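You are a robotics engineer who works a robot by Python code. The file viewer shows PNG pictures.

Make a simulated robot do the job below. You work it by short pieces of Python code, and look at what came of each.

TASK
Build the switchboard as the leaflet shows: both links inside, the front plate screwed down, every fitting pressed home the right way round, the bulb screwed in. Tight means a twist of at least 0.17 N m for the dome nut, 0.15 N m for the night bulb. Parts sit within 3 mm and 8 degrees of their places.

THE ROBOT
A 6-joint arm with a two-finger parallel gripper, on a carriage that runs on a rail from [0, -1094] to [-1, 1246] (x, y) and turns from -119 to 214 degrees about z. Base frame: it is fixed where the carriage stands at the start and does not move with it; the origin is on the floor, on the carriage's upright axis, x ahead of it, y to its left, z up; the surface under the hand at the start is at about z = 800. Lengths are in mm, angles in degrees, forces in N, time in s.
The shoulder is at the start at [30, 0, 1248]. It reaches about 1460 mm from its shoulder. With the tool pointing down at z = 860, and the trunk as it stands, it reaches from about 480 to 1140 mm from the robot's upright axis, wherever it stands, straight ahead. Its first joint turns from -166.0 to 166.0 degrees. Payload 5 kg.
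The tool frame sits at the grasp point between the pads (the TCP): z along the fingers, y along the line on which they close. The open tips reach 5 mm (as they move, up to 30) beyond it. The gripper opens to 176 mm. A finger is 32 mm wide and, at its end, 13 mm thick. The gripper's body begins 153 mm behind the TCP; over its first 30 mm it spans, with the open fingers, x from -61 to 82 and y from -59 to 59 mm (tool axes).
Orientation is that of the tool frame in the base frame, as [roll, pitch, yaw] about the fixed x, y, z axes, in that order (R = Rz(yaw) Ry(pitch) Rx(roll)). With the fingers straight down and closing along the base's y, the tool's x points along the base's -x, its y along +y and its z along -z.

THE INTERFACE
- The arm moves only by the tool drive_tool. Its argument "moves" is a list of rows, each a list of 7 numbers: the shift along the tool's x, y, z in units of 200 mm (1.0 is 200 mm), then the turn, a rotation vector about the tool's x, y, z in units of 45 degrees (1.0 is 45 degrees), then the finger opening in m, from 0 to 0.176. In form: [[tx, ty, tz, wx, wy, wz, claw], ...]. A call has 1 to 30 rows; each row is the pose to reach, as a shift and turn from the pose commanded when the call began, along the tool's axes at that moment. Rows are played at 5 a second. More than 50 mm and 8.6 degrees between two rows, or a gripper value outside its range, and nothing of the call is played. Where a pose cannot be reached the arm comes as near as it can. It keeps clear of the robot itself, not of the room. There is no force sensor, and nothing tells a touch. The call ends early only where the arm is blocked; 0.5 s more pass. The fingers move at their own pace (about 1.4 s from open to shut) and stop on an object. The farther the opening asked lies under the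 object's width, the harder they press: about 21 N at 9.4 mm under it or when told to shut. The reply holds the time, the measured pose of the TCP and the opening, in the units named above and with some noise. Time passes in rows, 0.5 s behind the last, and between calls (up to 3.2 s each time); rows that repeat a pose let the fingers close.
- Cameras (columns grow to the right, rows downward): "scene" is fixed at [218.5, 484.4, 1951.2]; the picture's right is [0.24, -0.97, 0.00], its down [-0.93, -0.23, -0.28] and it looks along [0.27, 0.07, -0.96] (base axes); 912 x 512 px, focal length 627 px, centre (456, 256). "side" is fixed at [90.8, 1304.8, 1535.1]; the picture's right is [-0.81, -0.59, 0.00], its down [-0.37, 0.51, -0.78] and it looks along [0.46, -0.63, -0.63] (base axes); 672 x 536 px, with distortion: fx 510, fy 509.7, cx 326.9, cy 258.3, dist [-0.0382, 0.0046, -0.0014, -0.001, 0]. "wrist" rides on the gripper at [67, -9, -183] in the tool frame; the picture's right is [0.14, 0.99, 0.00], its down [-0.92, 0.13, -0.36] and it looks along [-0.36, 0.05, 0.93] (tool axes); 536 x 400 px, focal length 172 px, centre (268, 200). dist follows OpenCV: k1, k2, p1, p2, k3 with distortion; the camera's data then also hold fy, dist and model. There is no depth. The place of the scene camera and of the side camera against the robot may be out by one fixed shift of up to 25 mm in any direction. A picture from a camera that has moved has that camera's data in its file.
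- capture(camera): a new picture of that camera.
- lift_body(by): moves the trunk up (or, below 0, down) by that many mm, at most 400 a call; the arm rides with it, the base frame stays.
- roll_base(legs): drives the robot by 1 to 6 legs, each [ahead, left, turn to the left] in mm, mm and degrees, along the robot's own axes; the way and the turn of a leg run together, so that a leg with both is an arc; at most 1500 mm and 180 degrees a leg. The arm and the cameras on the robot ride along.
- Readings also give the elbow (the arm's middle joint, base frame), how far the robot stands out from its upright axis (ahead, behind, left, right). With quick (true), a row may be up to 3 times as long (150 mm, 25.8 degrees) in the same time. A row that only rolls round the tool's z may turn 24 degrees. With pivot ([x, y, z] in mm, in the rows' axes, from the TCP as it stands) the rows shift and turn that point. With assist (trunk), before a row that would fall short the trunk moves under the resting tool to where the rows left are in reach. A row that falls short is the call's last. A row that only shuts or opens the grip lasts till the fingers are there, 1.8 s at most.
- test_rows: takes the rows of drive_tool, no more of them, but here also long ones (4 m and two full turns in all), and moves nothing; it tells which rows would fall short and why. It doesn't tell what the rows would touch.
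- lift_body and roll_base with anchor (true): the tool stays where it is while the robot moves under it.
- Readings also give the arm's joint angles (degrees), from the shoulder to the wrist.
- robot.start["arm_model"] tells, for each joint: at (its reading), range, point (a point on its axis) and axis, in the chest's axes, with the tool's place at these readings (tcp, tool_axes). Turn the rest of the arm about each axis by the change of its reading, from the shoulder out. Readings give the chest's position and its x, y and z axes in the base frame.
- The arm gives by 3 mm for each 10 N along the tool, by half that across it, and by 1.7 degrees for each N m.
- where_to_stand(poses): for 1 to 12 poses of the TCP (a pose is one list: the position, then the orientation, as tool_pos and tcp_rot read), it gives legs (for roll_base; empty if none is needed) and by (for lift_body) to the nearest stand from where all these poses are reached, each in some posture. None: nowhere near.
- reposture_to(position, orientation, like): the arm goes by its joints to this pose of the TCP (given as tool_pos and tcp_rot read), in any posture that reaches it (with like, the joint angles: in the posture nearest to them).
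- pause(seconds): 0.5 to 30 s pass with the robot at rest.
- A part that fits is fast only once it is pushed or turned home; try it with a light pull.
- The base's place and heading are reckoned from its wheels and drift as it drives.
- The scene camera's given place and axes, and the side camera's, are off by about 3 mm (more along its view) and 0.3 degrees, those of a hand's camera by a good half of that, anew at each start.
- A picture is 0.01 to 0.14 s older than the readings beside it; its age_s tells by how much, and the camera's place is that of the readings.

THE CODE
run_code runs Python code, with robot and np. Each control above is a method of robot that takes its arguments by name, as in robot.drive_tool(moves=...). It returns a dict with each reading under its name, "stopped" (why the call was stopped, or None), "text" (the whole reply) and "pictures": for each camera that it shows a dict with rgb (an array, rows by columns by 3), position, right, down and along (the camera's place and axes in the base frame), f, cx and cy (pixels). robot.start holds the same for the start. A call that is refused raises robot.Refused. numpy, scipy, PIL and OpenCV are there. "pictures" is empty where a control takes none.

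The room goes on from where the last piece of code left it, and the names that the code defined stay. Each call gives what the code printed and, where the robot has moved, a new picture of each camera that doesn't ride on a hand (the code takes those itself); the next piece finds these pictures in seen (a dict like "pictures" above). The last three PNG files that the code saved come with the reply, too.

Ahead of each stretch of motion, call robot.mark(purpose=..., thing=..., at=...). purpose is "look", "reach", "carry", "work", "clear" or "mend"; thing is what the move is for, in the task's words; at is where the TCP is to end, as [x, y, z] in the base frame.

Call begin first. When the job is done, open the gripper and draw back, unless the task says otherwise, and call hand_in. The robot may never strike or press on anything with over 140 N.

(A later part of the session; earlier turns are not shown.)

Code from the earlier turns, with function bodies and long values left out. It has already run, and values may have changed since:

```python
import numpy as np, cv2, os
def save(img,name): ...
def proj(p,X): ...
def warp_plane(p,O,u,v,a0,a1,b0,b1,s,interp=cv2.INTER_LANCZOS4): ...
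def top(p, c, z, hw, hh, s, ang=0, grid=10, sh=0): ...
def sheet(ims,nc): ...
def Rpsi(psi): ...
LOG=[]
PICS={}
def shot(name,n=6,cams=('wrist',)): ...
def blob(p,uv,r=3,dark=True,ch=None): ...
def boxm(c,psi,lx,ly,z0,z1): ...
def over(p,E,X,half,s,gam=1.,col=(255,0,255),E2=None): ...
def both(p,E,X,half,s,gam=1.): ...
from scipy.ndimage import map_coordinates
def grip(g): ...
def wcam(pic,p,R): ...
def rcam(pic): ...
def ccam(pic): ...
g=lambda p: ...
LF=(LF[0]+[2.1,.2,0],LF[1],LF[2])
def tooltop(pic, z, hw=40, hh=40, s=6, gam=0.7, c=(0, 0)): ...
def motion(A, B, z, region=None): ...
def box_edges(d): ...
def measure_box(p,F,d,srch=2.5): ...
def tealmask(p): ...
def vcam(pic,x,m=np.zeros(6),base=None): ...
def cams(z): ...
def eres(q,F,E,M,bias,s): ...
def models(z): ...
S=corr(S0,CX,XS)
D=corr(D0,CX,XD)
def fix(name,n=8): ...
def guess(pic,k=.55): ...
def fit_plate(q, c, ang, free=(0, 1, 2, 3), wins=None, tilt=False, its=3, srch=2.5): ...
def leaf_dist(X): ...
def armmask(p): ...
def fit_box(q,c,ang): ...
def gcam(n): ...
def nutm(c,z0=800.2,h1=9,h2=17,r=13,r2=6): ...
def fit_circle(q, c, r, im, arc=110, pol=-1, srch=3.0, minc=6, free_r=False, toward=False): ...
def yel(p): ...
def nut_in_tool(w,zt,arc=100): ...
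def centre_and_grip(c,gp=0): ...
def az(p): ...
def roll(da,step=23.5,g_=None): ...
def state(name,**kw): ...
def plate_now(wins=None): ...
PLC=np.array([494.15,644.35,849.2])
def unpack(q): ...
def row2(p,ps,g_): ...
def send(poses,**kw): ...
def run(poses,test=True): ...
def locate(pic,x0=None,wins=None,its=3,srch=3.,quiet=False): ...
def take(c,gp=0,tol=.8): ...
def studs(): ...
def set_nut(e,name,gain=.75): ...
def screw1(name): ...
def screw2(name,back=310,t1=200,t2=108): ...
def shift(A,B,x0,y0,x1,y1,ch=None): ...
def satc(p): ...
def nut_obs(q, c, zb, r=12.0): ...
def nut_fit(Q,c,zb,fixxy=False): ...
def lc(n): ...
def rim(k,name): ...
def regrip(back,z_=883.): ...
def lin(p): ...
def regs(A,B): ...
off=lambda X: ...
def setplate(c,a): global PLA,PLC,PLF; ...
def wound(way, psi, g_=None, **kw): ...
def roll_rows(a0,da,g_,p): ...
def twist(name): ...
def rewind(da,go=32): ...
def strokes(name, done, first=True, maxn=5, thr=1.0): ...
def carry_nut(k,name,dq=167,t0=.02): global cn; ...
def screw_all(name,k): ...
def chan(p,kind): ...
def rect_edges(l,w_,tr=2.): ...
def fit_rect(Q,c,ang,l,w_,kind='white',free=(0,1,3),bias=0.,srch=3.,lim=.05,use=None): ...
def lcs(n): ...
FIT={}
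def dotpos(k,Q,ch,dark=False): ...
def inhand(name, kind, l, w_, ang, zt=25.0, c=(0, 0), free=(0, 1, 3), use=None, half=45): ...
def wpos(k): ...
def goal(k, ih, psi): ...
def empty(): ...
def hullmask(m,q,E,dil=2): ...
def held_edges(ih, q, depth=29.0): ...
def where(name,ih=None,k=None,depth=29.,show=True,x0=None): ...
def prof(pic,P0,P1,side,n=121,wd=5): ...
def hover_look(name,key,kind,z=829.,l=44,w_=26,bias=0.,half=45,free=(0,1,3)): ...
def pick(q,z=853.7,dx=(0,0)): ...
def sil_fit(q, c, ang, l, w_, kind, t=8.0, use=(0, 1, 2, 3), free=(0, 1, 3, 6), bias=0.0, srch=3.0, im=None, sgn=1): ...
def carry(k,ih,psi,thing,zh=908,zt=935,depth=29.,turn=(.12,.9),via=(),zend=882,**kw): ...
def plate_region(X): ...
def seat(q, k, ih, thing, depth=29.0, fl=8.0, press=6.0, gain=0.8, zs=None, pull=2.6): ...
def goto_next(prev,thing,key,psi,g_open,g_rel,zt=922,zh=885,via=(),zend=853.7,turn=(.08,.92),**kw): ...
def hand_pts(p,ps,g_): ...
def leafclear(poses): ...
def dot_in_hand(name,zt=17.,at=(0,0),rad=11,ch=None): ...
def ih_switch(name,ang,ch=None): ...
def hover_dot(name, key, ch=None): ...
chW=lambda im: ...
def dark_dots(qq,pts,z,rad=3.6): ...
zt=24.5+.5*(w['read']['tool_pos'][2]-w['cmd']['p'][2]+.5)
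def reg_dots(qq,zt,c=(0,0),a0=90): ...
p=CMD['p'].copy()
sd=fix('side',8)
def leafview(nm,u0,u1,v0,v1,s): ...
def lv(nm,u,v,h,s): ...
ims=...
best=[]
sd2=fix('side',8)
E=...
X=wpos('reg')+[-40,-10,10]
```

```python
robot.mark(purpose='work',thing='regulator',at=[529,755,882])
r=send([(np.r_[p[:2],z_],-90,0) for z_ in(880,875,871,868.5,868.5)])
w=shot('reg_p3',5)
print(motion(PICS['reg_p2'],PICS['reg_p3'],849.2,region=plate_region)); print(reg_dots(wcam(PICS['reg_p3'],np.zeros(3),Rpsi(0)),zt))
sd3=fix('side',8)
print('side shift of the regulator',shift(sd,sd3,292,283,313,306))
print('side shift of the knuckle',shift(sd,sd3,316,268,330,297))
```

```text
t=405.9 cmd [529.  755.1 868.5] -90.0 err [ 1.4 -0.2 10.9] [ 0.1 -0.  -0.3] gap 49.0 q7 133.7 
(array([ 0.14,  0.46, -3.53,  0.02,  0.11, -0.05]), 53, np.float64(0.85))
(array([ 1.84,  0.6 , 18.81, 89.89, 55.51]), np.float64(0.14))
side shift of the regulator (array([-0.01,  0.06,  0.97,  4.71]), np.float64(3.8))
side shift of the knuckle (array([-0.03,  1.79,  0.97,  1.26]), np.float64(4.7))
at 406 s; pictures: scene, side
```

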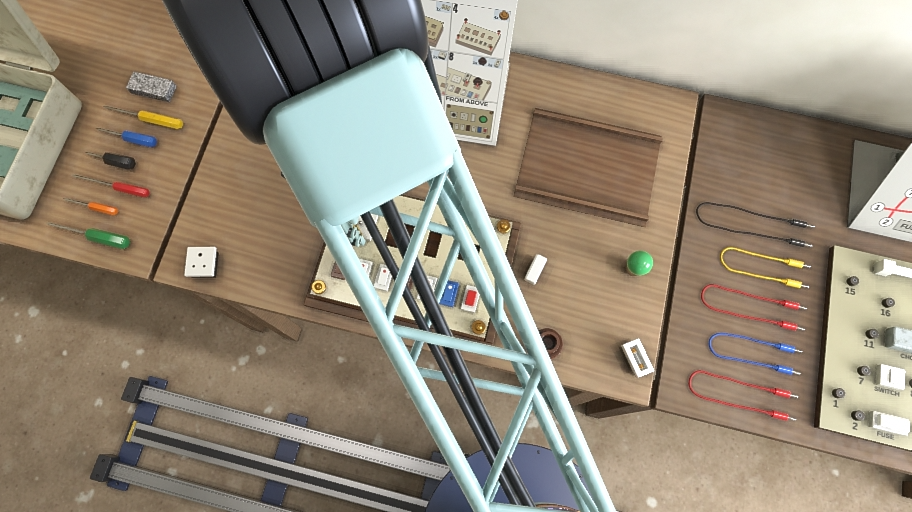

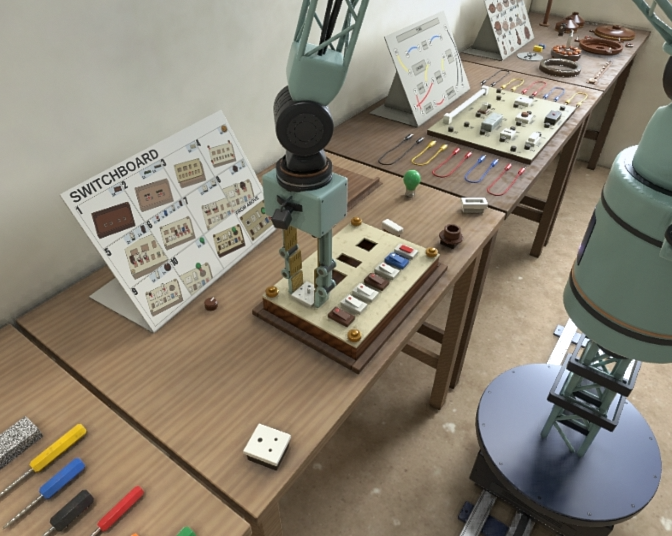

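```python
r=send([(np.r_[p[:2],z_],-90,0) for z_ in(876,881.6)])
w=shot('reg_t3',5)
print(motion(PICS['reg_p3'],PICS['reg_t3'],849.2,region=plate_region)); print(reg_dots(wcam(PICS['reg_t3'],np.zeros(3),Rpsi(0)),zt))
sd4=fix('side',8)
print('side shift of the regulator',shift(sd,sd4,292,283,313,306))
print('side shift of the knuckle',shift(sd3,sd4,316,268,330,297))
```

```text
t=406.7 cmd [529.  755.1 881.6] -90.0 err [ 1.  -0.4 -0.1] [ 0.1 -0.1 -0.1] gap 49.0 q7 133.4 
(array([-0.3 , -0.33,  2.67,  0.36, -0.03, -0.05]), 48, np.float64(1.39))
(array([ 1.87,  0.63, 18.83, 89.92, 55.57]), np.float64(0.16))
side shift of the regulator (array([ 0.2 , -0.86,  0.94,  9.37]), np.float64(7.2))
side shift of the knuckle (array([ 0.42, -1.07,  0.95,  5.35]), np.float64(4.9))
at 407 s; pictures: scene, side
```

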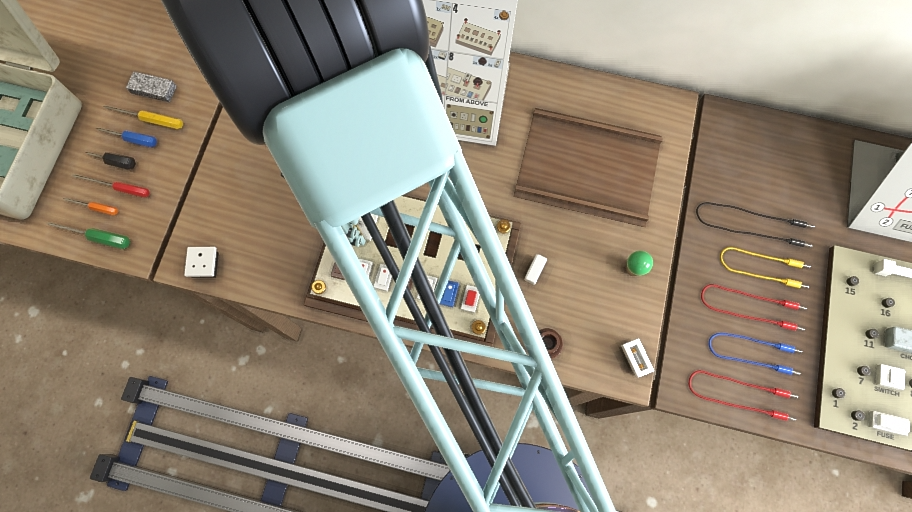

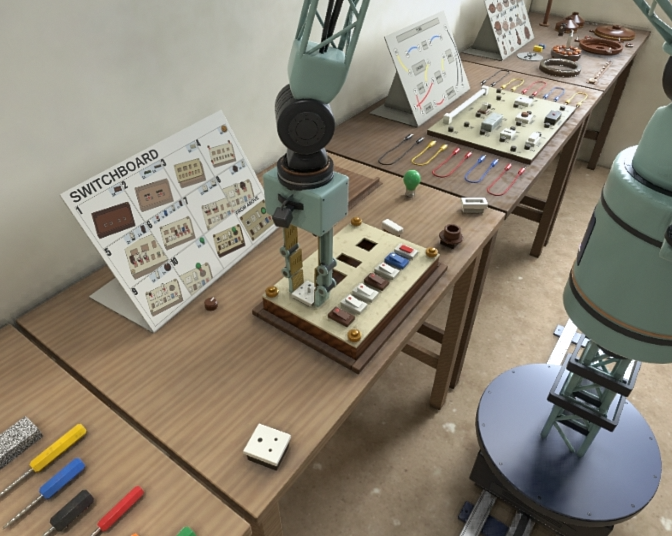

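```python
robot.mark(purpose='mend',thing='regulator',at=[529,755,887])
r=send([(np.r_[p[:2],879.3],-90,0)])
r=grip(56)
sd5=fix('side',8); print('released: side shift',shift(sd,sd5,292,283,313,306))
r=send([(np.r_[p[:2],z_],-90,56) for z_ in(884,890,893)]+[(np.r_[p[:2],893],-90,20)])
print(r['finger_gap'])
w=shot('reg_f0',5); print(reg_dots(wcam(w,np.zeros(3),Rpsi(0)),35.5) if False else '')
sd6=fix('side',8)
X=wpos('reg')+[0,0,15]
save(np.hstack([over(sd6,[],X,32,10,.7),over(gcam('reg_f0'),[],X,40,8,.7)]),'a.png')
```

```text
t=407.2 cmd [529.  755.1 879.3] -90.0 err [ 1.9 -0.3  0.5] [-0.1 -0.1 -0.2] gap 49.0 q7 133.8 
t=408.0 cmd [529.  755.1 879.3] -90.0 err [ 1.8 -0.3  0.7] [-0.1 -0.1 -0.2] gap 55.7 q7 133.8 
released: side shift (array([0.14, 0.  , 0.93, 7.72]), np.float64(6.3))
t=409.6 cmd [529.  755.1 893. ] -90.0 err [ 1.9  0.1 -0.9] [-0.1 -0.2 -0.2] gap 20.1 q7 133.8 
20.1
at 410 s; pictures: scene, side, a.png
```

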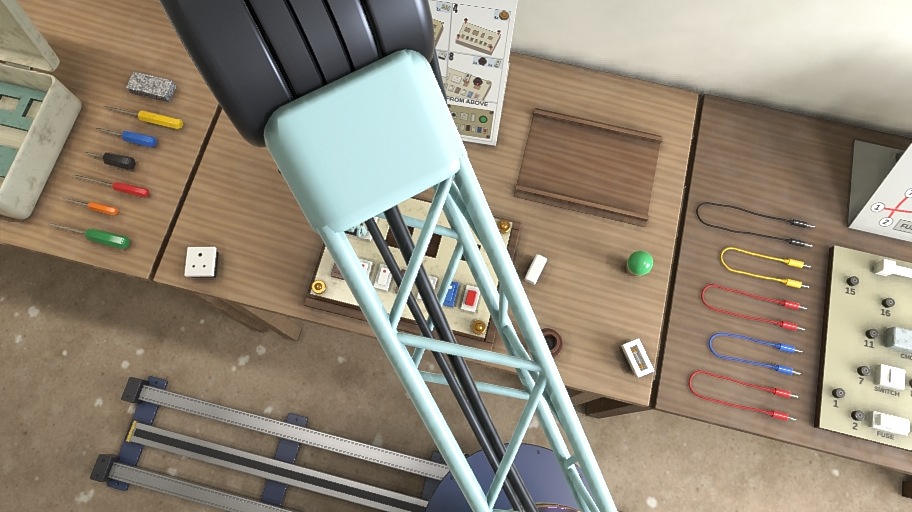

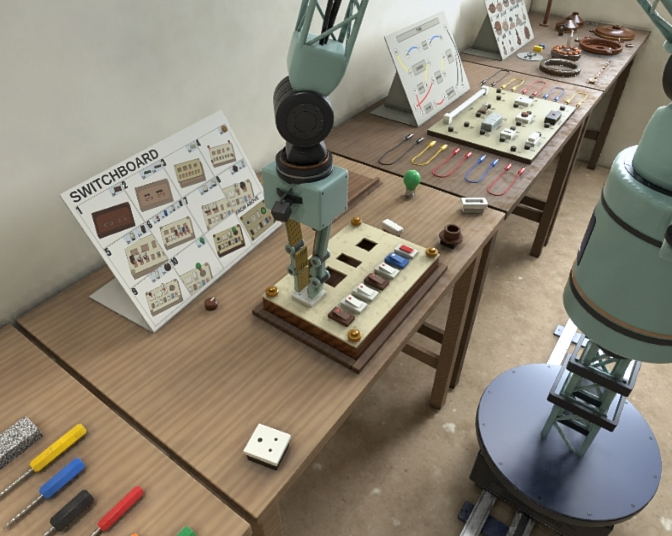

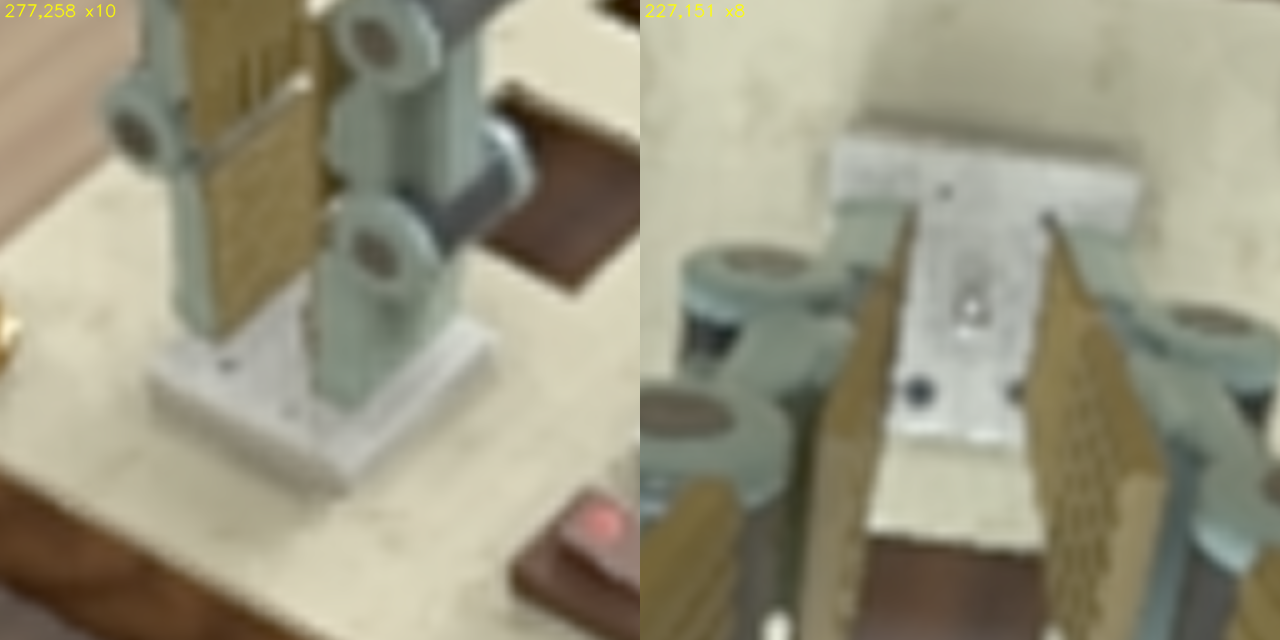

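```python
robot.mark(purpose='work',thing='regulator',at=[529,755,887])
r=send([(np.r_[p[:2],z_],-90,20) for z_ in(889,884,878,873,869,867.5)])
w=shot('reg_f1',5); sd7=fix('side',8)
print(motion(PICS['reg_f0'],PICS['reg_f1'],849.2,region=plate_region))
print('side shift of the regulator',shift(sd6,sd7,291,296,314,309),shift(sd6,sd7,313,296,328,309))
save(np.hstack([over(sd7,[],X,32,10,.7),over(gcam('reg_f1'),[],X,40,8,.7)]),'a.png')
```

```text
t=410.9 cmd [529.  755.1 867.5] -90.0 err [ 0.3  0.4 18.6] [-0.  -0.1 -0.2] gap 20.3 q7 133.5 
(array([-0.08,  0.06, -6.02,  0.19, -0.21,  0.  ]), 61, np.float64(1.0))
side shift of the regulator (array([-0.1 ,  0.14,  1.06, -4.79]), np.float64(10.5)) (array([ 0.  ,  0.34,  0.9 , 19.84]), np.float64(7.2))
at 411 s; pictures: scene, side, a.png
```

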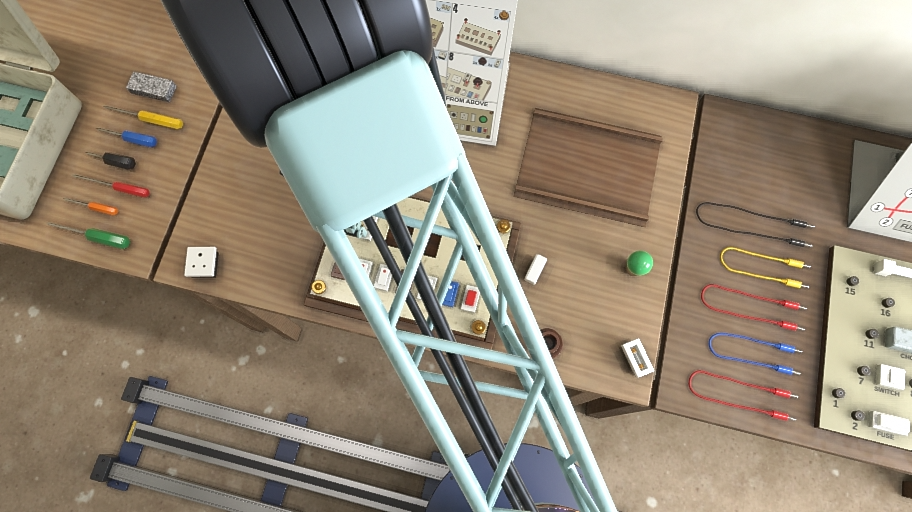

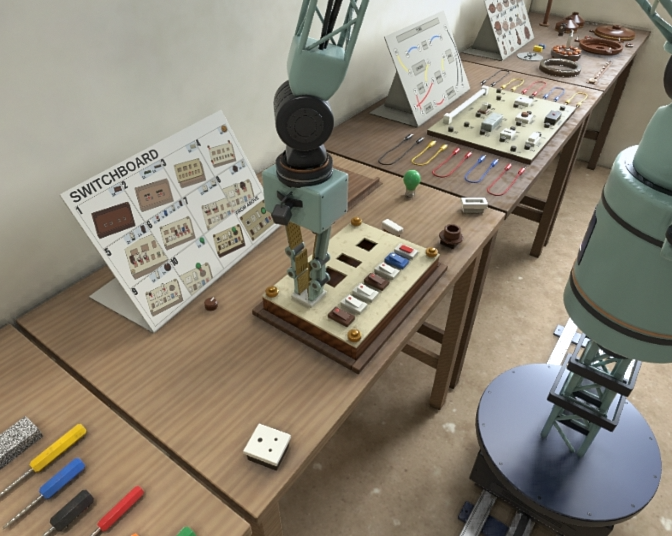

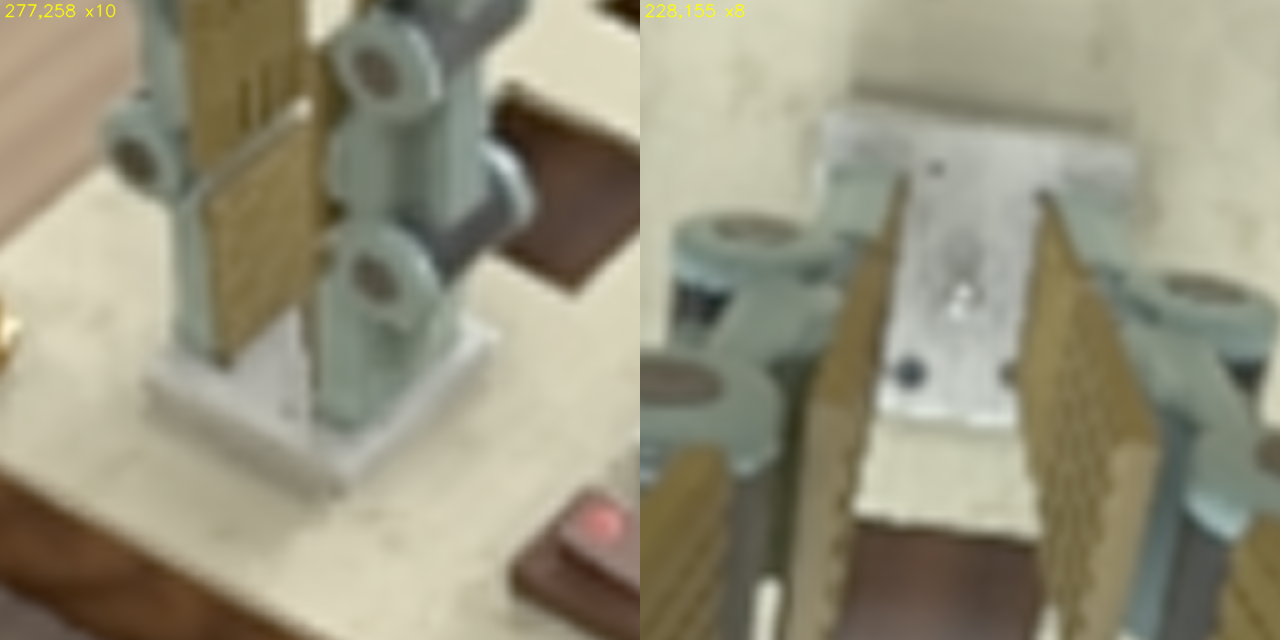

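```python
robot.mark(purpose='mend',thing='regulator',at=[529,755,882])
r=send([(np.r_[p[:2],z_],-90,20) for z_ in(876,886,892)]+[(np.r_[p[:2],892],-90,58)]+[(np.r_[p[:2],z_],-90,58) for z_ in(887,882.3)]+[(np.r_[p[:2],882.3],-90,0)])
w=shot('reg_r0',5); sd8=fix('side',8); print(reg_dots(wcam(w,np.zeros(3),Rpsi(0)),zt), shift(sd,sd8,292,283,313,306))
r=send([(np.r_[p[:2],883.7],-90,0)])
w=shot('reg_r1',5); sd9=fix('side',8)
m=motion(PICS['reg_r0'],PICS['reg_r1'],849.2,region=plate_region); print(m,shift(sd8,sd9,292,283,313,306))
```

```text
t=413.8 cmd [529.  755.1 882.3] -90.0 err [ 0.5 -1.2  0.4] [-0.1  0.  -0.2] gap 48.8 q7 133.5 
(array([ 0.4 ,  0.58, 18.56, 89.93, 55.75]), np.float64(0.36)) (array([0.06, 0.11, 1.  , 0.96]), np.float64(4.3))
t=414.1 cmd [529.  755.1 883.7] -90.0 err [ 0.5 -1.2 -0.9] [-0.1  0.  -0.2] gap 48.8 q7 133.5 
(array([ 0.09,  0.04,  0.03, -0.02,  0.1 , -0.03]), 54, np.float64(0.29)) (array([ 0.  , -0.  ,  1.  ,  0.28]), np.float64(0.9))
at 414 s; pictures: scene, side
```

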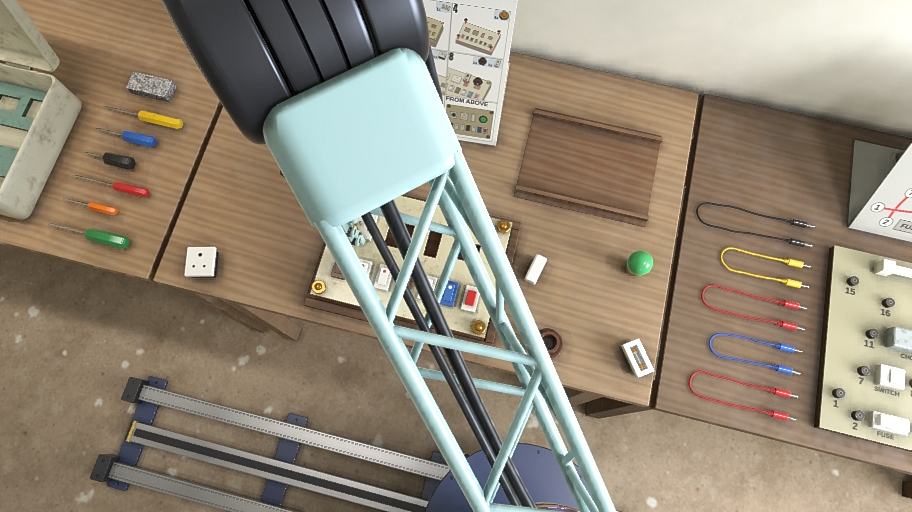

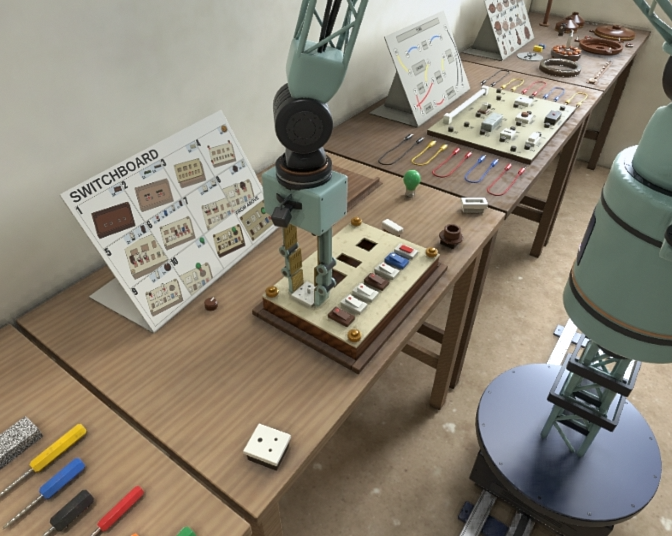

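```python
r=send([(np.r_[p[:2],885.1],-90,0)])
w=shot('reg_r2',5); sd9=fix('side',8)
m=motion(PICS['reg_r0'],PICS['reg_r2'],849.2,region=plate_region); print(m,shift(sd8,sd9,292,283,313,306))
```

```text
t=414.8 cmd [529.  755.1 885.1] -90.0 err [1.2 0.7 0.5] [-0.  -0.  -0.2] gap 48.8 q7 133.3 
(array([ 0.03, -0.37,  2.11,  0.07,  0.06,  0.04]), 54, np.float64(0.76)) (array([ 0.05, -0.93,  0.97,  4.33]), np.float64(5.2))
at 415 s; pictures: scene, side
```

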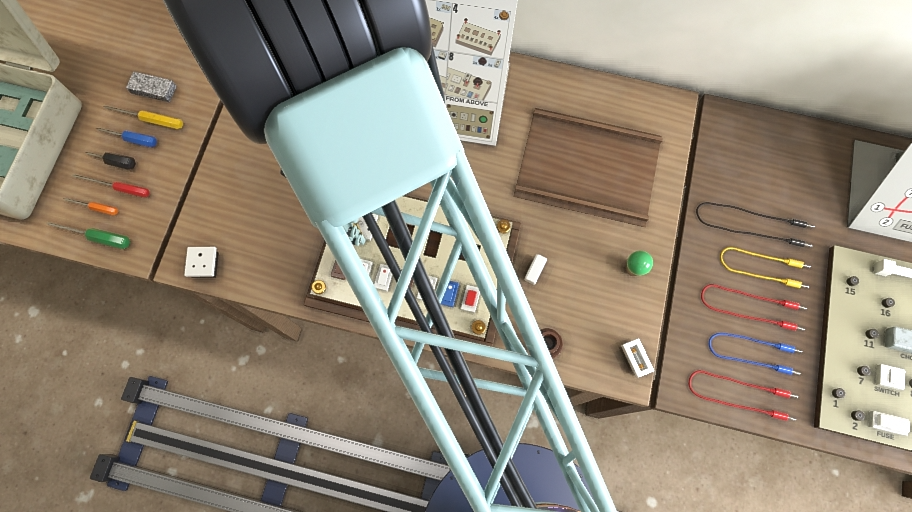

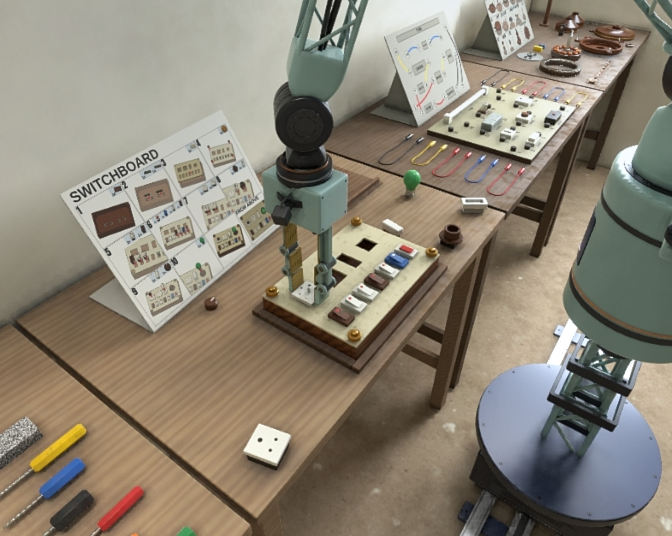

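```python
for i in range(1,len(LOG)):
    a,b=LOG[i-1],LOG[i]; dc=b[0]['p']-a[0]['p']
    if 0.05<np.linalg.norm(dc)<3.6 and abs(b[0]['psi']-a[0]['psi'])<4:
        print(i,'t',b[1]['clock'],'cmd',b[0]['p'].round(1),'dcmd',dc.round(1),'dpsi',round(b[0]['psi']-a[0]['psi'],1),'dread',(np.array(b[1]['tool_pos'])-a[1]['tool_pos']).round(1),'g',a[0]['g'],b[0]['g'])
for n_ in('reg_p','reg_t','reg_t2','reg_p3','reg_t3','reg_r0','reg_r1','reg_r2'): print(n_,PICS[n_]['cmd']['p'][2],motion(PICS['reg_p2'],PICS[n_],849.2,region=plate_region))
for n_ in('lg_p','lg_s','lg_s2','lg_s3','lb_p','lb_s','lb_s2'): print(n_,PICS[n_]['cmd']['p'],PICS[n_]['read']['tool_pos'])
```

```text
23 t 43.5 cmd [546.9 357.7 833.5] dcmd [-0.8  0.1  0. ] dpsi 0.0 dread [-1.8  1.   1.7] g 37.0 0.0
37 t 64.4 cmd [589.4 499.  884. ] dcmd [-0.2  0.2  1.7] dpsi 0.0 dread [-1.5 -1.9  1.3] g 36.0 0.0
38 t 64.8 cmd [589.4 499.  880.8] dcmd [ 0.   0.  -3.2] dpsi 0.0 dread [0. 0. 0.] g 0.0 0.0
48 t 86.6 cmd [398.9 792.1 884.5] dcmd [0.  0.  1.5] dpsi 0.0 dread [-0.2 -0.5 -1.2] g 0.0 32.0
60 t 105.2 cmd [398.9 792.1 883. ] dcmd [0. 0. 3.] dpsi 0.0 dread [0.9 1.4 0.9] g 0.0 32.0
66 t 115.9 cmd [398.9 792.1 882.5] dcmd [ 0.   0.  -0.5] dpsi 0.0 dread [ 0.1 -1.3  0.4] g 0.0 32.0
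76 t 139.7 cmd [589.9 499.9 882.5] dcmd [ 0.7  0.9 -1. ] dpsi 0.0 dread [ 1.5  2.  -2.5] g 35.0 0.0
84 t 171.0 cmd [525.7 246.7 833.5] dcmd [-1.1 -0.1  0. ] dpsi 0.0 dread [-0.6 -0.5 -1.6] g 36.0 0.0
187 t 407.2 cmd [529.  755.1 879.3] dcmd [ 0.   0.  -2.3] dpsi 0.0 dread [ 0.9  0.1 -1.7] g 0.0 0.0
192 t 414.1 cmd [529.  755.1 883.7] dcmd [0.  0.  1.4] dpsi 0.0 dread [0.  0.  0.1] g 0.0 0.0
193 t 414.8 cmd [529.  755.1 885.1] dcmd [0.  0.  1.4] dpsi 0.0 dread [0.7 1.9 2.8] g 0.0 0.0
reg_p 876.3812474276058 (array([-0.11,  0.07,  0.4 ,  0.04, -0.02, -0.08]), 53, np.float64(1.27))
reg_t 886.1120232861952 (array([-0.08,  0.6 ,  2.81, -0.19,  0.06,  0.11]), 53, np.float64(0.79))
reg_t2 885.6 (array([-0.13,  0.01,  2.68, -0.07, -0.08,  0.05]), 52, np.float64(0.84))
reg_p3 868.5 (array([ 0.14,  0.46, -3.53,  0.02,  0.11, -0.05]), 53, np.float64(0.85))
reg_t3 881.6 (array([-0.05,  0.21, -1.1 ,  0.22,  0.38, -0.13]), 53, np.float64(1.2))
reg_r0 882.3 (array([ 0.03,  0.17, -0.11,  0.1 ,  0.28, -0.1 ]), 53, np.float64(0.76))
reg_r1 883.7 (array([ 0.13,  0.19, -0.11,  0.09,  0.44, -0.14]), 53, np.float64(0.66))
reg_r2 885.1 (array([ 0.11, -0.08,  1.8 ,  0.12,  0.42, -0.06]), 52, np.float64(1.03))
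lg_p [480.2 585.  854. ] [479.0, 584.9, 853.7]
lg_s [483.  585.6 843. ] [482.5, 585.5, 844.5]
lg_s2 [483.  585.6 838. ] [482.5, 585.5, 844.5]
lg_s3 [483.  585.6 846.5] [482.5, 585.6, 844.5]
lb_p [482.8 705.4 854. ] [484.3, 705.4, 852.8]
lb_s [482.  705.5 840. ] [482.8, 705.5, 845.6]
lb_s2 [482.  705.5 846.5] [481.9, 705.9, 845.2]
at 415 s; pictures: none, as the robot has not moved
```

```python
robot.mark(purpose='mend',thing='regulator',at=[529,755,882])
r=send([(np.r_[p[:2],883.7],-90,0)])
w=shot('reg_r3',5); sd10=fix('side',8)
print(motion(PICS['reg_r2'],PICS['reg_r3'],849.2,region=plate_region),shift(sd9,sd10,292,283,313,306),shift(sd8,sd10,292,283,313,306))
```

```text
t=415.2 cmd [529.  755.1 883.7] -90.0 err [ 1.5 -0.3 -0.6] [-0.  -0.1 -0.2] gap 48.8 q7 133.4 
(array([ 0.11, -0.21, -0.3 ,  0.26,  0.12, -0.18]), 47, np.float64(0.7)) (array([ 0.11,  0.43,  1.02, -4.19]), np.float64(5.7)) (array([ 0.13, -0.51,  0.97,  4.05]), np.float64(5.1))
at 415 s; pictures: scene, side
```

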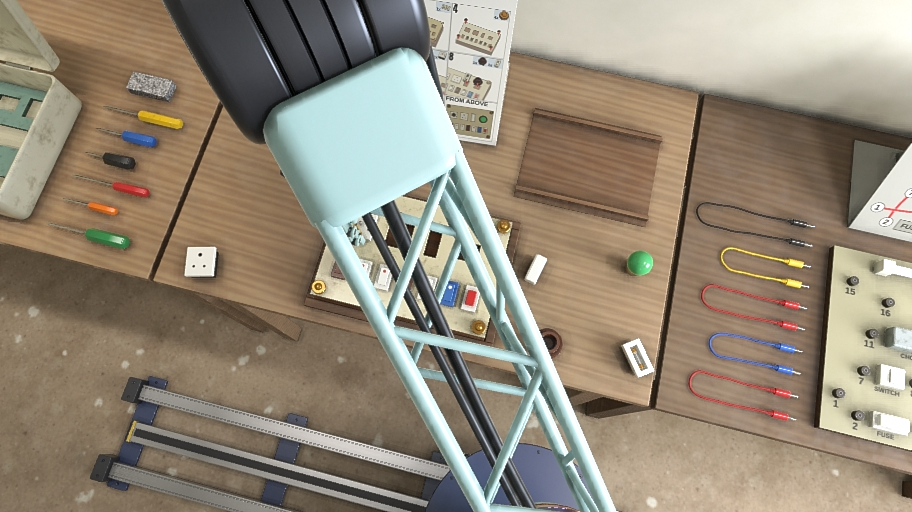

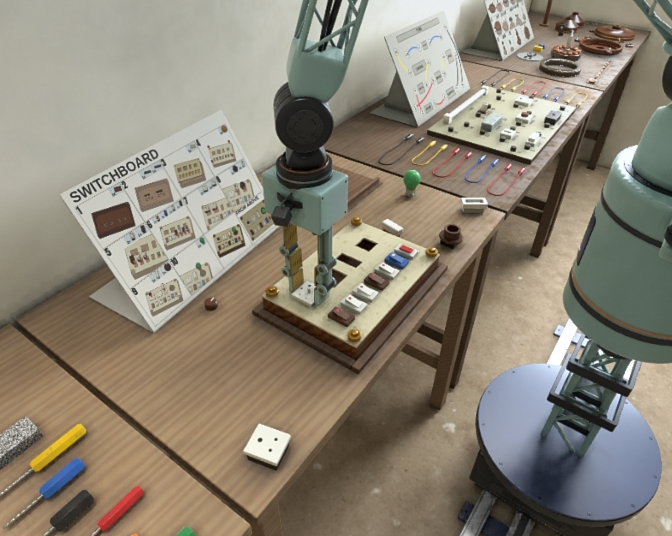

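```python
robot.mark(purpose='work',thing='regulator',at=[529,755,882])
r=send([(np.r_[p[:2],z_],-90,0) for z_ in(880,876,874)])
w=shot('reg_p4',5); sd11=fix('side',8); print(shift(sd8,sd11,292,283,313,306))
r=send([(np.r_[p[:2],z_],-90,0) for z_ in(879,882.3,883.7)])
w=shot('reg_t4',5); sd12=fix('side',8)
print(motion(PICS['reg_p4'],PICS['reg_t4'],849.2,region=plate_region),shift(sd11,sd12,292,283,313,306),shift(sd8,sd12,292,283,313,306))
```

```text
t=416.0 cmd [529.  755.1 874. ] -90.0 err [ 0.2 -0.4  7.9] [-0.  -0.1 -0.2] gap 48.8 q7 133.5 
(array([0.27, 0.  , 0.99, 1.  ]), np.float64(4.8))
t=417.0 cmd [529.  755.1 883.7] -90.0 err [-0.4 -0.6 -1.4] [ 0.1 -0.  -0.1] gap 48.8 q7 133.5 
(array([-0.  ,  0.17,  0.7 , -0.06,  0.07,  0.04]), 60, np.float64(0.83)) (array([-0.05, -0.29,  0.99,  0.81]), np.float64(4.8)) (array([ 0.23, -0.28,  0.99,  1.38]), np.float64(4.2))
at 417 s; pictures: scene, side
```

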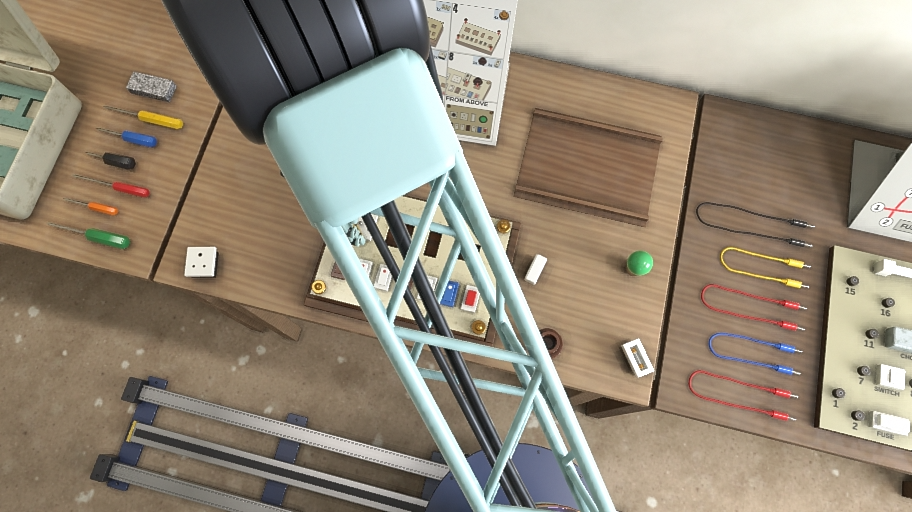

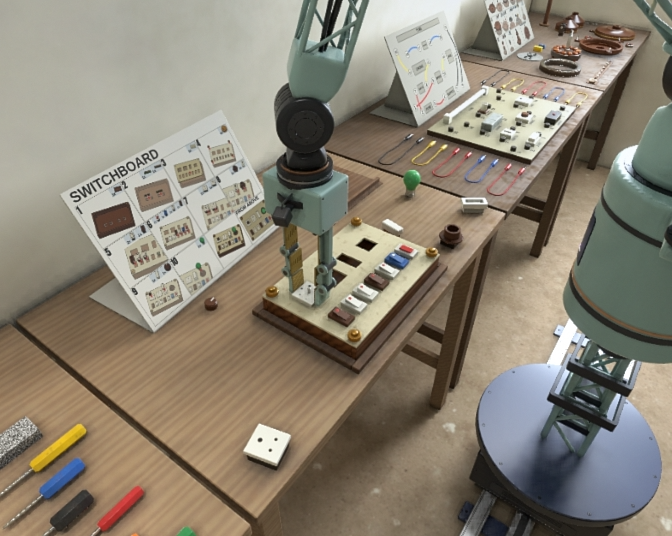

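```python
c0=wpos('reg')+[-.5,1.5,0]
print('cam',sd['position'])
def vprof(pic,c,dy,x0,x1,z0=-8,z1=14):
    zs=np.arange(z0,z1+.1,1.); o=[]
    for z_ in zs:
        P=np.c_[c[0]+np.linspace(x0,x1,40),np.full(40,c[1]+dy),np.full(40,849.2+z_)]; U=proj(pic,P)-.5
        o.append(map_coordinates(pic['rgb'].mean(2),[U[:,1],U[:,0]],order=3).mean())
    return np.array(o)
print('z    ',' '.join('%3d'%z_ for z_ in range(-8,15)))
for n_,s_ in(('0 p2',sd),('0 r0',sd8),('0 f1',sd7),('.7',sd12),('1.15',sd10),('2.1',sd9),('2.7',sd2)):
    print('%-5s'%n_,' '.join('%3d'%v for v in vprof(s_,c0,24,-12,16)))
for k_ in('s1','s2'): print('%-5s'%k_,' '.join('%3d'%v for v in vprof(sd,wpos(k_)+[-.5,1.5,0],13,-12,16)))
ims=[over(s_,[],c0+[0,10,4],20,10,.8) for s_ in(sd,sd8,sd12,sd10,sd9,sd2)]
save(sheet(ims,3),'a.png')
# the regulator and a switch as they stood on the table
ims=[]
for key in('REG','W2','SOC'):
    f=FIT[key]; l_,w__={'REG':(48,48),'W2':(44,26),'SOC':(54,50)}[key]
    ims.append(both(D,boxm(f,f[3],l_,w__,829,821)+boxm(f,f[3],l_-6,w__-6,821,800.2),np.r_[f[:2],818],30,7,.7))
save(np.hstack(ims),'b.png')
```

```text
cam [  72.44465452 1311.26291591 1526.85005003]
z      -8  -7  -6  -5  -4  -3  -2  -1   0   1   2   3   4   5   6   7   8   9  10  11  12  13  14
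0 p2  129 126 121 116 110 104 100  96  94  94  96  98 101 104 109 116 129 147 166 182 193 198 199
0 r0  128 124 119 113 107 102  98  96  95  96  99 101 104 107 111 118 131 149 167 183 194 199 199
0 f1  126 123 118 113 108 103  99  97  96  97  99 101 104 108 112 117 125 133 142 149 153 154 153
.7    128 125 121 116 111 105 100  96  94  94  97 100 104 107 109 112 119 130 147 165 182 193 199
1.15  125 122 119 114 109 103  98  94  90  89  91  95 101 105 108 110 115 124 139 158 176 189 197
2.1   123 121 118 113 109 104 100  96  91  84  80  80  85  94 102 106 109 113 123 140 160 179 193
2.7   120 118 115 111 106 103 100  96  90  82  74  71  75  85  97 105 109 110 115 125 142 162 181
s1    137 134 131 126 122 117 113 108  98  84  66  49  37  32  32  35  39  42  44  45  45  45  43
s2     91  92  90  88  85  83  81  81  81  80  80  80  82  85  90  96 104 116 129 141 148 151 148
at 417 s; pictures: a.png, b.png
```

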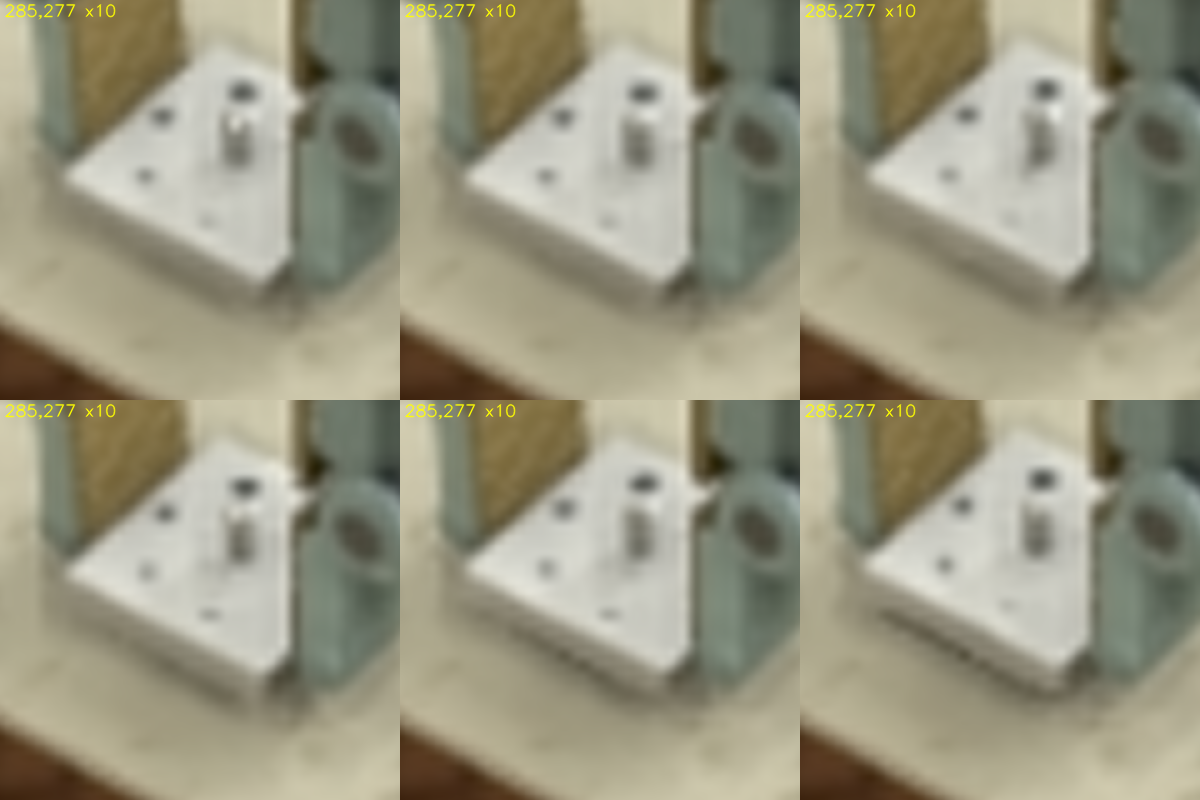

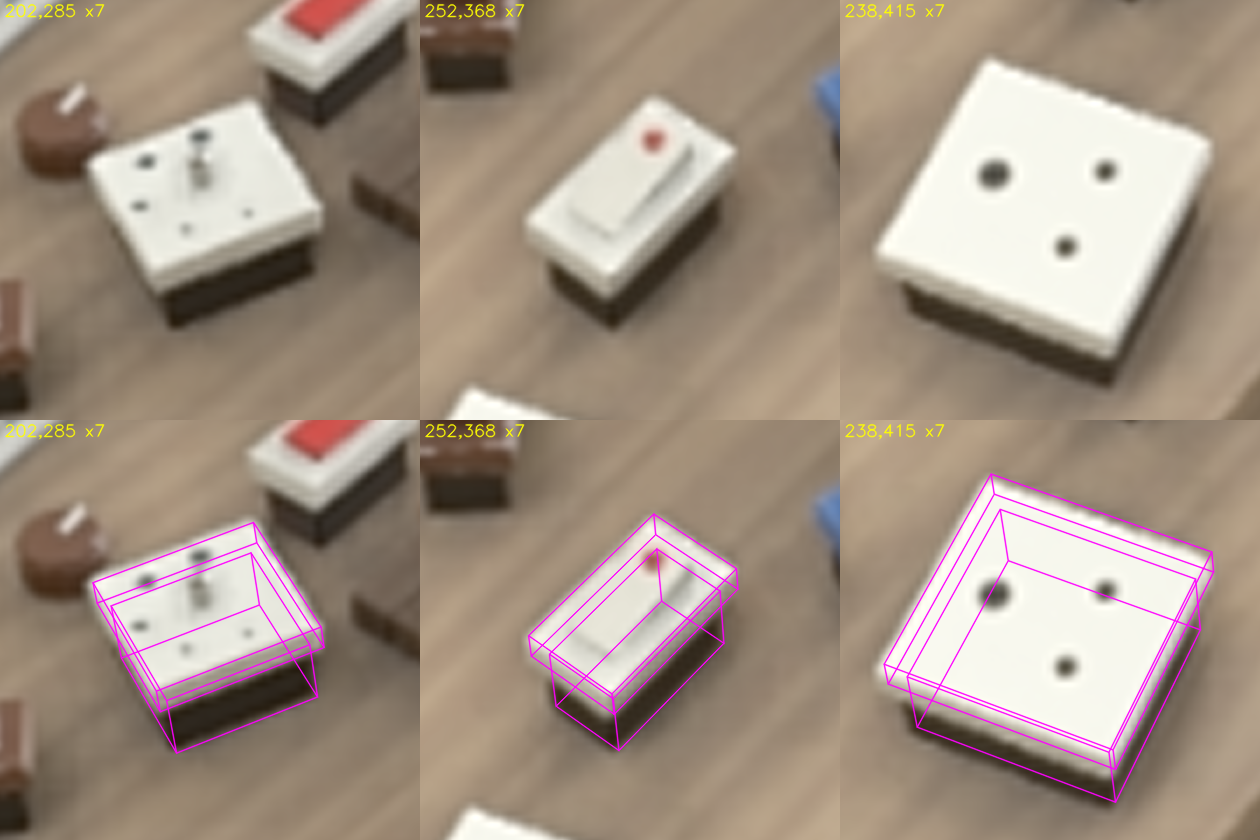

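```python
robot.mark(purpose='mend',thing='regulator',at=[529,755,882])
r=send([(np.r_[p[:2],z_],-90,0) for z_ in(880,876,874.5,874.5,878,881.3)])
w=shot('reg_w0',6); sd13=fix('side',8)
r=send([(np.r_[p[:2],881.3],-89.3,0)])
w=shot('reg_w1',6); sd14=fix('side',8)
print(motion(PICS['reg_w0'],PICS['reg_w1'],849.2,region=plate_region),shift(sd13,sd14,292,283,313,306),shift(sd8,sd13,292,283,313,306))
print([reg_dots(wcam(PICS[n_],np.zeros(3),Rpsi(0)),zt) for n_ in('reg_r0','reg_r1','reg_r2','reg_r3','reg_p4','reg_t4','reg_w0','reg_w1')])
```

```text
t=418.3 cmd [529.  755.1 881.3] -90.0 err [ 0.7 -0.5  1. ] [-0.  -0.  -0.2] gap 48.8 q7 133.5 
t=418.7 cmd [529.  755.1 881.3] -89.3 err [ 0.6 -0.6  1. ] [ 0.  -0.  -0.5] gap 48.8 q7 133.2 
(array([-0.07, -0.03, -0.1 , -0.01, -0.08,  0.03]), 55, np.float64(0.44)) (array([ 0.  ,  0.  ,  1.  , -0.39]), np.float64(1.2)) (array([-0.09, -0.09,  1.  , -0.18]), np.float64(3.7))
[(array([ 0.4 ,  0.58, 18.56, 89.93, 55.75]), np.float64(0.36)), (array([ 0.39,  0.58, 18.57, 89.95, 55.77]), np.float64(0.36)), (array([ 0.39,  0.59, 18.56, 89.96, 55.77]), np.float64(0.37)), (array([ 0.38,  0.47, 18.54, 89.95, 55.58]), np.float64(0.22)), (array([ 0.41,  0.57, 18.57, 89.93, 55.75]), np.float64(0.34)), (array([ 0.4 ,  0.6 , 18.58, 89.94, 55.77]), np.float64(0.37)), (array([ 0.41,  0.57, 18.58, 89.95, 55.74]), np.float64(0.36)), (array([ 0.41,  0.56, 18.58, 89.94, 55.72]), np.float64(0.34))]
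at 419 s; pictures: scene, side
```

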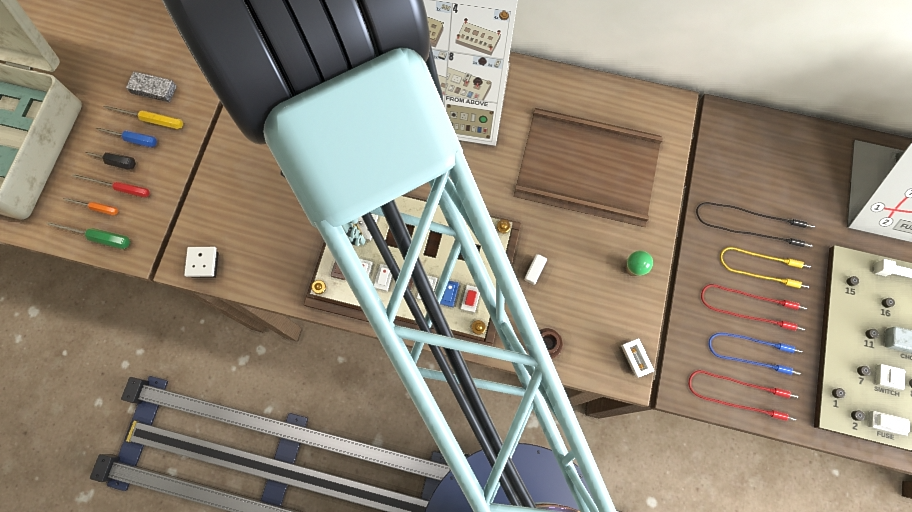

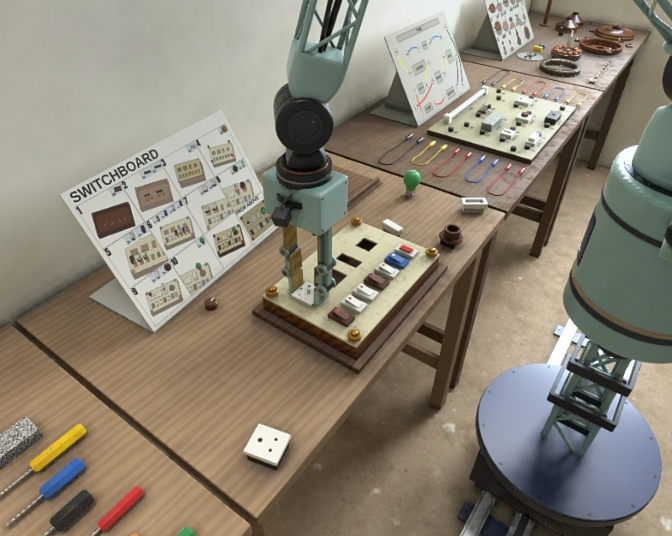

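```python
def dots_side(s_):
    o=[]
    for an in(0,55.7,-55.7):
        P=c0+[18.5*np.cos(np.radians(an)),18.5*np.sin(np.radians(an)),8.2]
        o.append(blob(s_,proj(s_,[P])[0],r=2.6))
    return np.array(o)
ref=sd8
for n_,s_ in(('p2 30N',sd),('t2',sd2),('p3 35N',sd3),('t3',sd4),('released',sd5),('r0',sd8),('r2',sd9),('r3',sd10),('p4 27N',sd11),('t4',sd12),('w0',sd13),('w1',sd14)):
    a=shift(ref,s_,292,283,311,306)[0][:2]; b=shift(ref,s_,345,292,372,325)[0][:2]; b2=shift(ref,s_,262,282,282,300)[0][:2]
    print('%-9s'%n_,'reg',a,'switches',b,'nut',b2,'dots',(dots_side(s_)-dots_side(ref)).mean(0).round(2))
print(proj(sd,[c0,c0+[1,0,0],c0+[0,1,0],c0+[0,0,1]])[1:]-proj(sd,[c0]))
```

```text
p2 30N    reg [-0.06 -0.11] switches [0.   0.01] nut [0.01 0.  ] dots [0.04 0.02]
t2        reg [-0.08 -1.27] switches [-0.   -0.01] nut [-0. -0.] dots [ 0.26 -1.45]
p3 35N    reg [-0.07 -0.05] switches [0.   0.02] nut [0.02 0.01] dots [-0.02 -0.05]
t3        reg [ 0.15 -0.98] switches [0. 0.] nut [ 0.01 -0.02] dots [ 0.36 -0.79]
released  reg [ 0.06 -0.11] switches [-0. -0.] nut [ 0.08 -0.01] dots [ 0.28 -0.15]
r0        reg [0. 0.] switches [0. 0.] nut [0. 0.] dots [0. 0.]
r2        reg [ 0.04 -0.94] switches [ 0.01 -0.  ] nut [ 0.   -0.02] dots [ 0.12 -0.69]
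r3        reg [ 0.16 -0.5 ] switches [ 0.01 -0.  ] nut [ 0.01 -0.02] dots [ 0.29 -0.5 ]
p4 27N    reg [0.3 0. ] switches [0.01 0.  ] nut [ 0.02 -0.01] dots [ 0.47 -0.  ]
t4        reg [ 0.24 -0.29] switches [ 0.01 -0.01] nut [ 0.01 -0.02] dots [ 0.4  -0.24]
w0        reg [-0.09 -0.09] switches [0.02 0.  ] nut [ 0.01 -0.01] dots [ 0.02 -0.06]
w1        reg [-0.09 -0.09] switches [ 0.02 -0.01] nut [ 0.01 -0.01] dots [ 0.16 -0.24]
[[-0.40814246 -0.2091046 ]
 [-0.31806274  0.28737242]
 [-0.01391397 -0.37721618]]
at 419 s; pictures: none, as the robot has not moved
```

```python
robot.mark(purpose='clear',thing='regulator',at=[529,755,925])
r=grip(62)
w=shot('reg_w2',6); sd15=fix('side',8)
print(motion(PICS['reg_w1'],PICS['reg_w2'],849.2,region=plate_region),shift(sd14,sd15,294,286,311,306))
# other features: plate only, away from the regulator
reg_free=lambda X: plate_region(X)&(np.abs(X[:,:2]-wpos('reg')[:2]).max(1)>36)
print(motion(PICS['reg_w1'],PICS['reg_w2'],849.2,region=reg_free),motion(PICS['reg_w0'],PICS['reg_w1'],849.2,region=reg_free))
print(reg_dots(wcam(PICS['reg_w2'],np.zeros(3),Rpsi(0)),zt))
```

```text
t=419.5 cmd [529.  755.1 881.3] -89.3 err [ 1.   0.3 -0.8] [-0.1  0.1 -0.2] gap 62.1 q7 132.8 
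(array([-0.19, -0.16, -0.52,  0.22, -0.14,  0.63]), 46, np.float64(1.31)) (array([ 0.04, -0.05,  0.89, 11.5 ]), np.float64(6.9))
(array([-0.01, -0.09, -0.46,  0.21, -0.02,  0.59]), 34, np.float64(1.09)) (array([-0.09, -0.05, -0.14, -0.01, -0.09,  0.03]), 42, np.float64(0.46))
(array([ 0.55,  0.19, 18.6 , 90.03, 55.05]), np.float64(0.07))
at 420 s; pictures: scene, side
```

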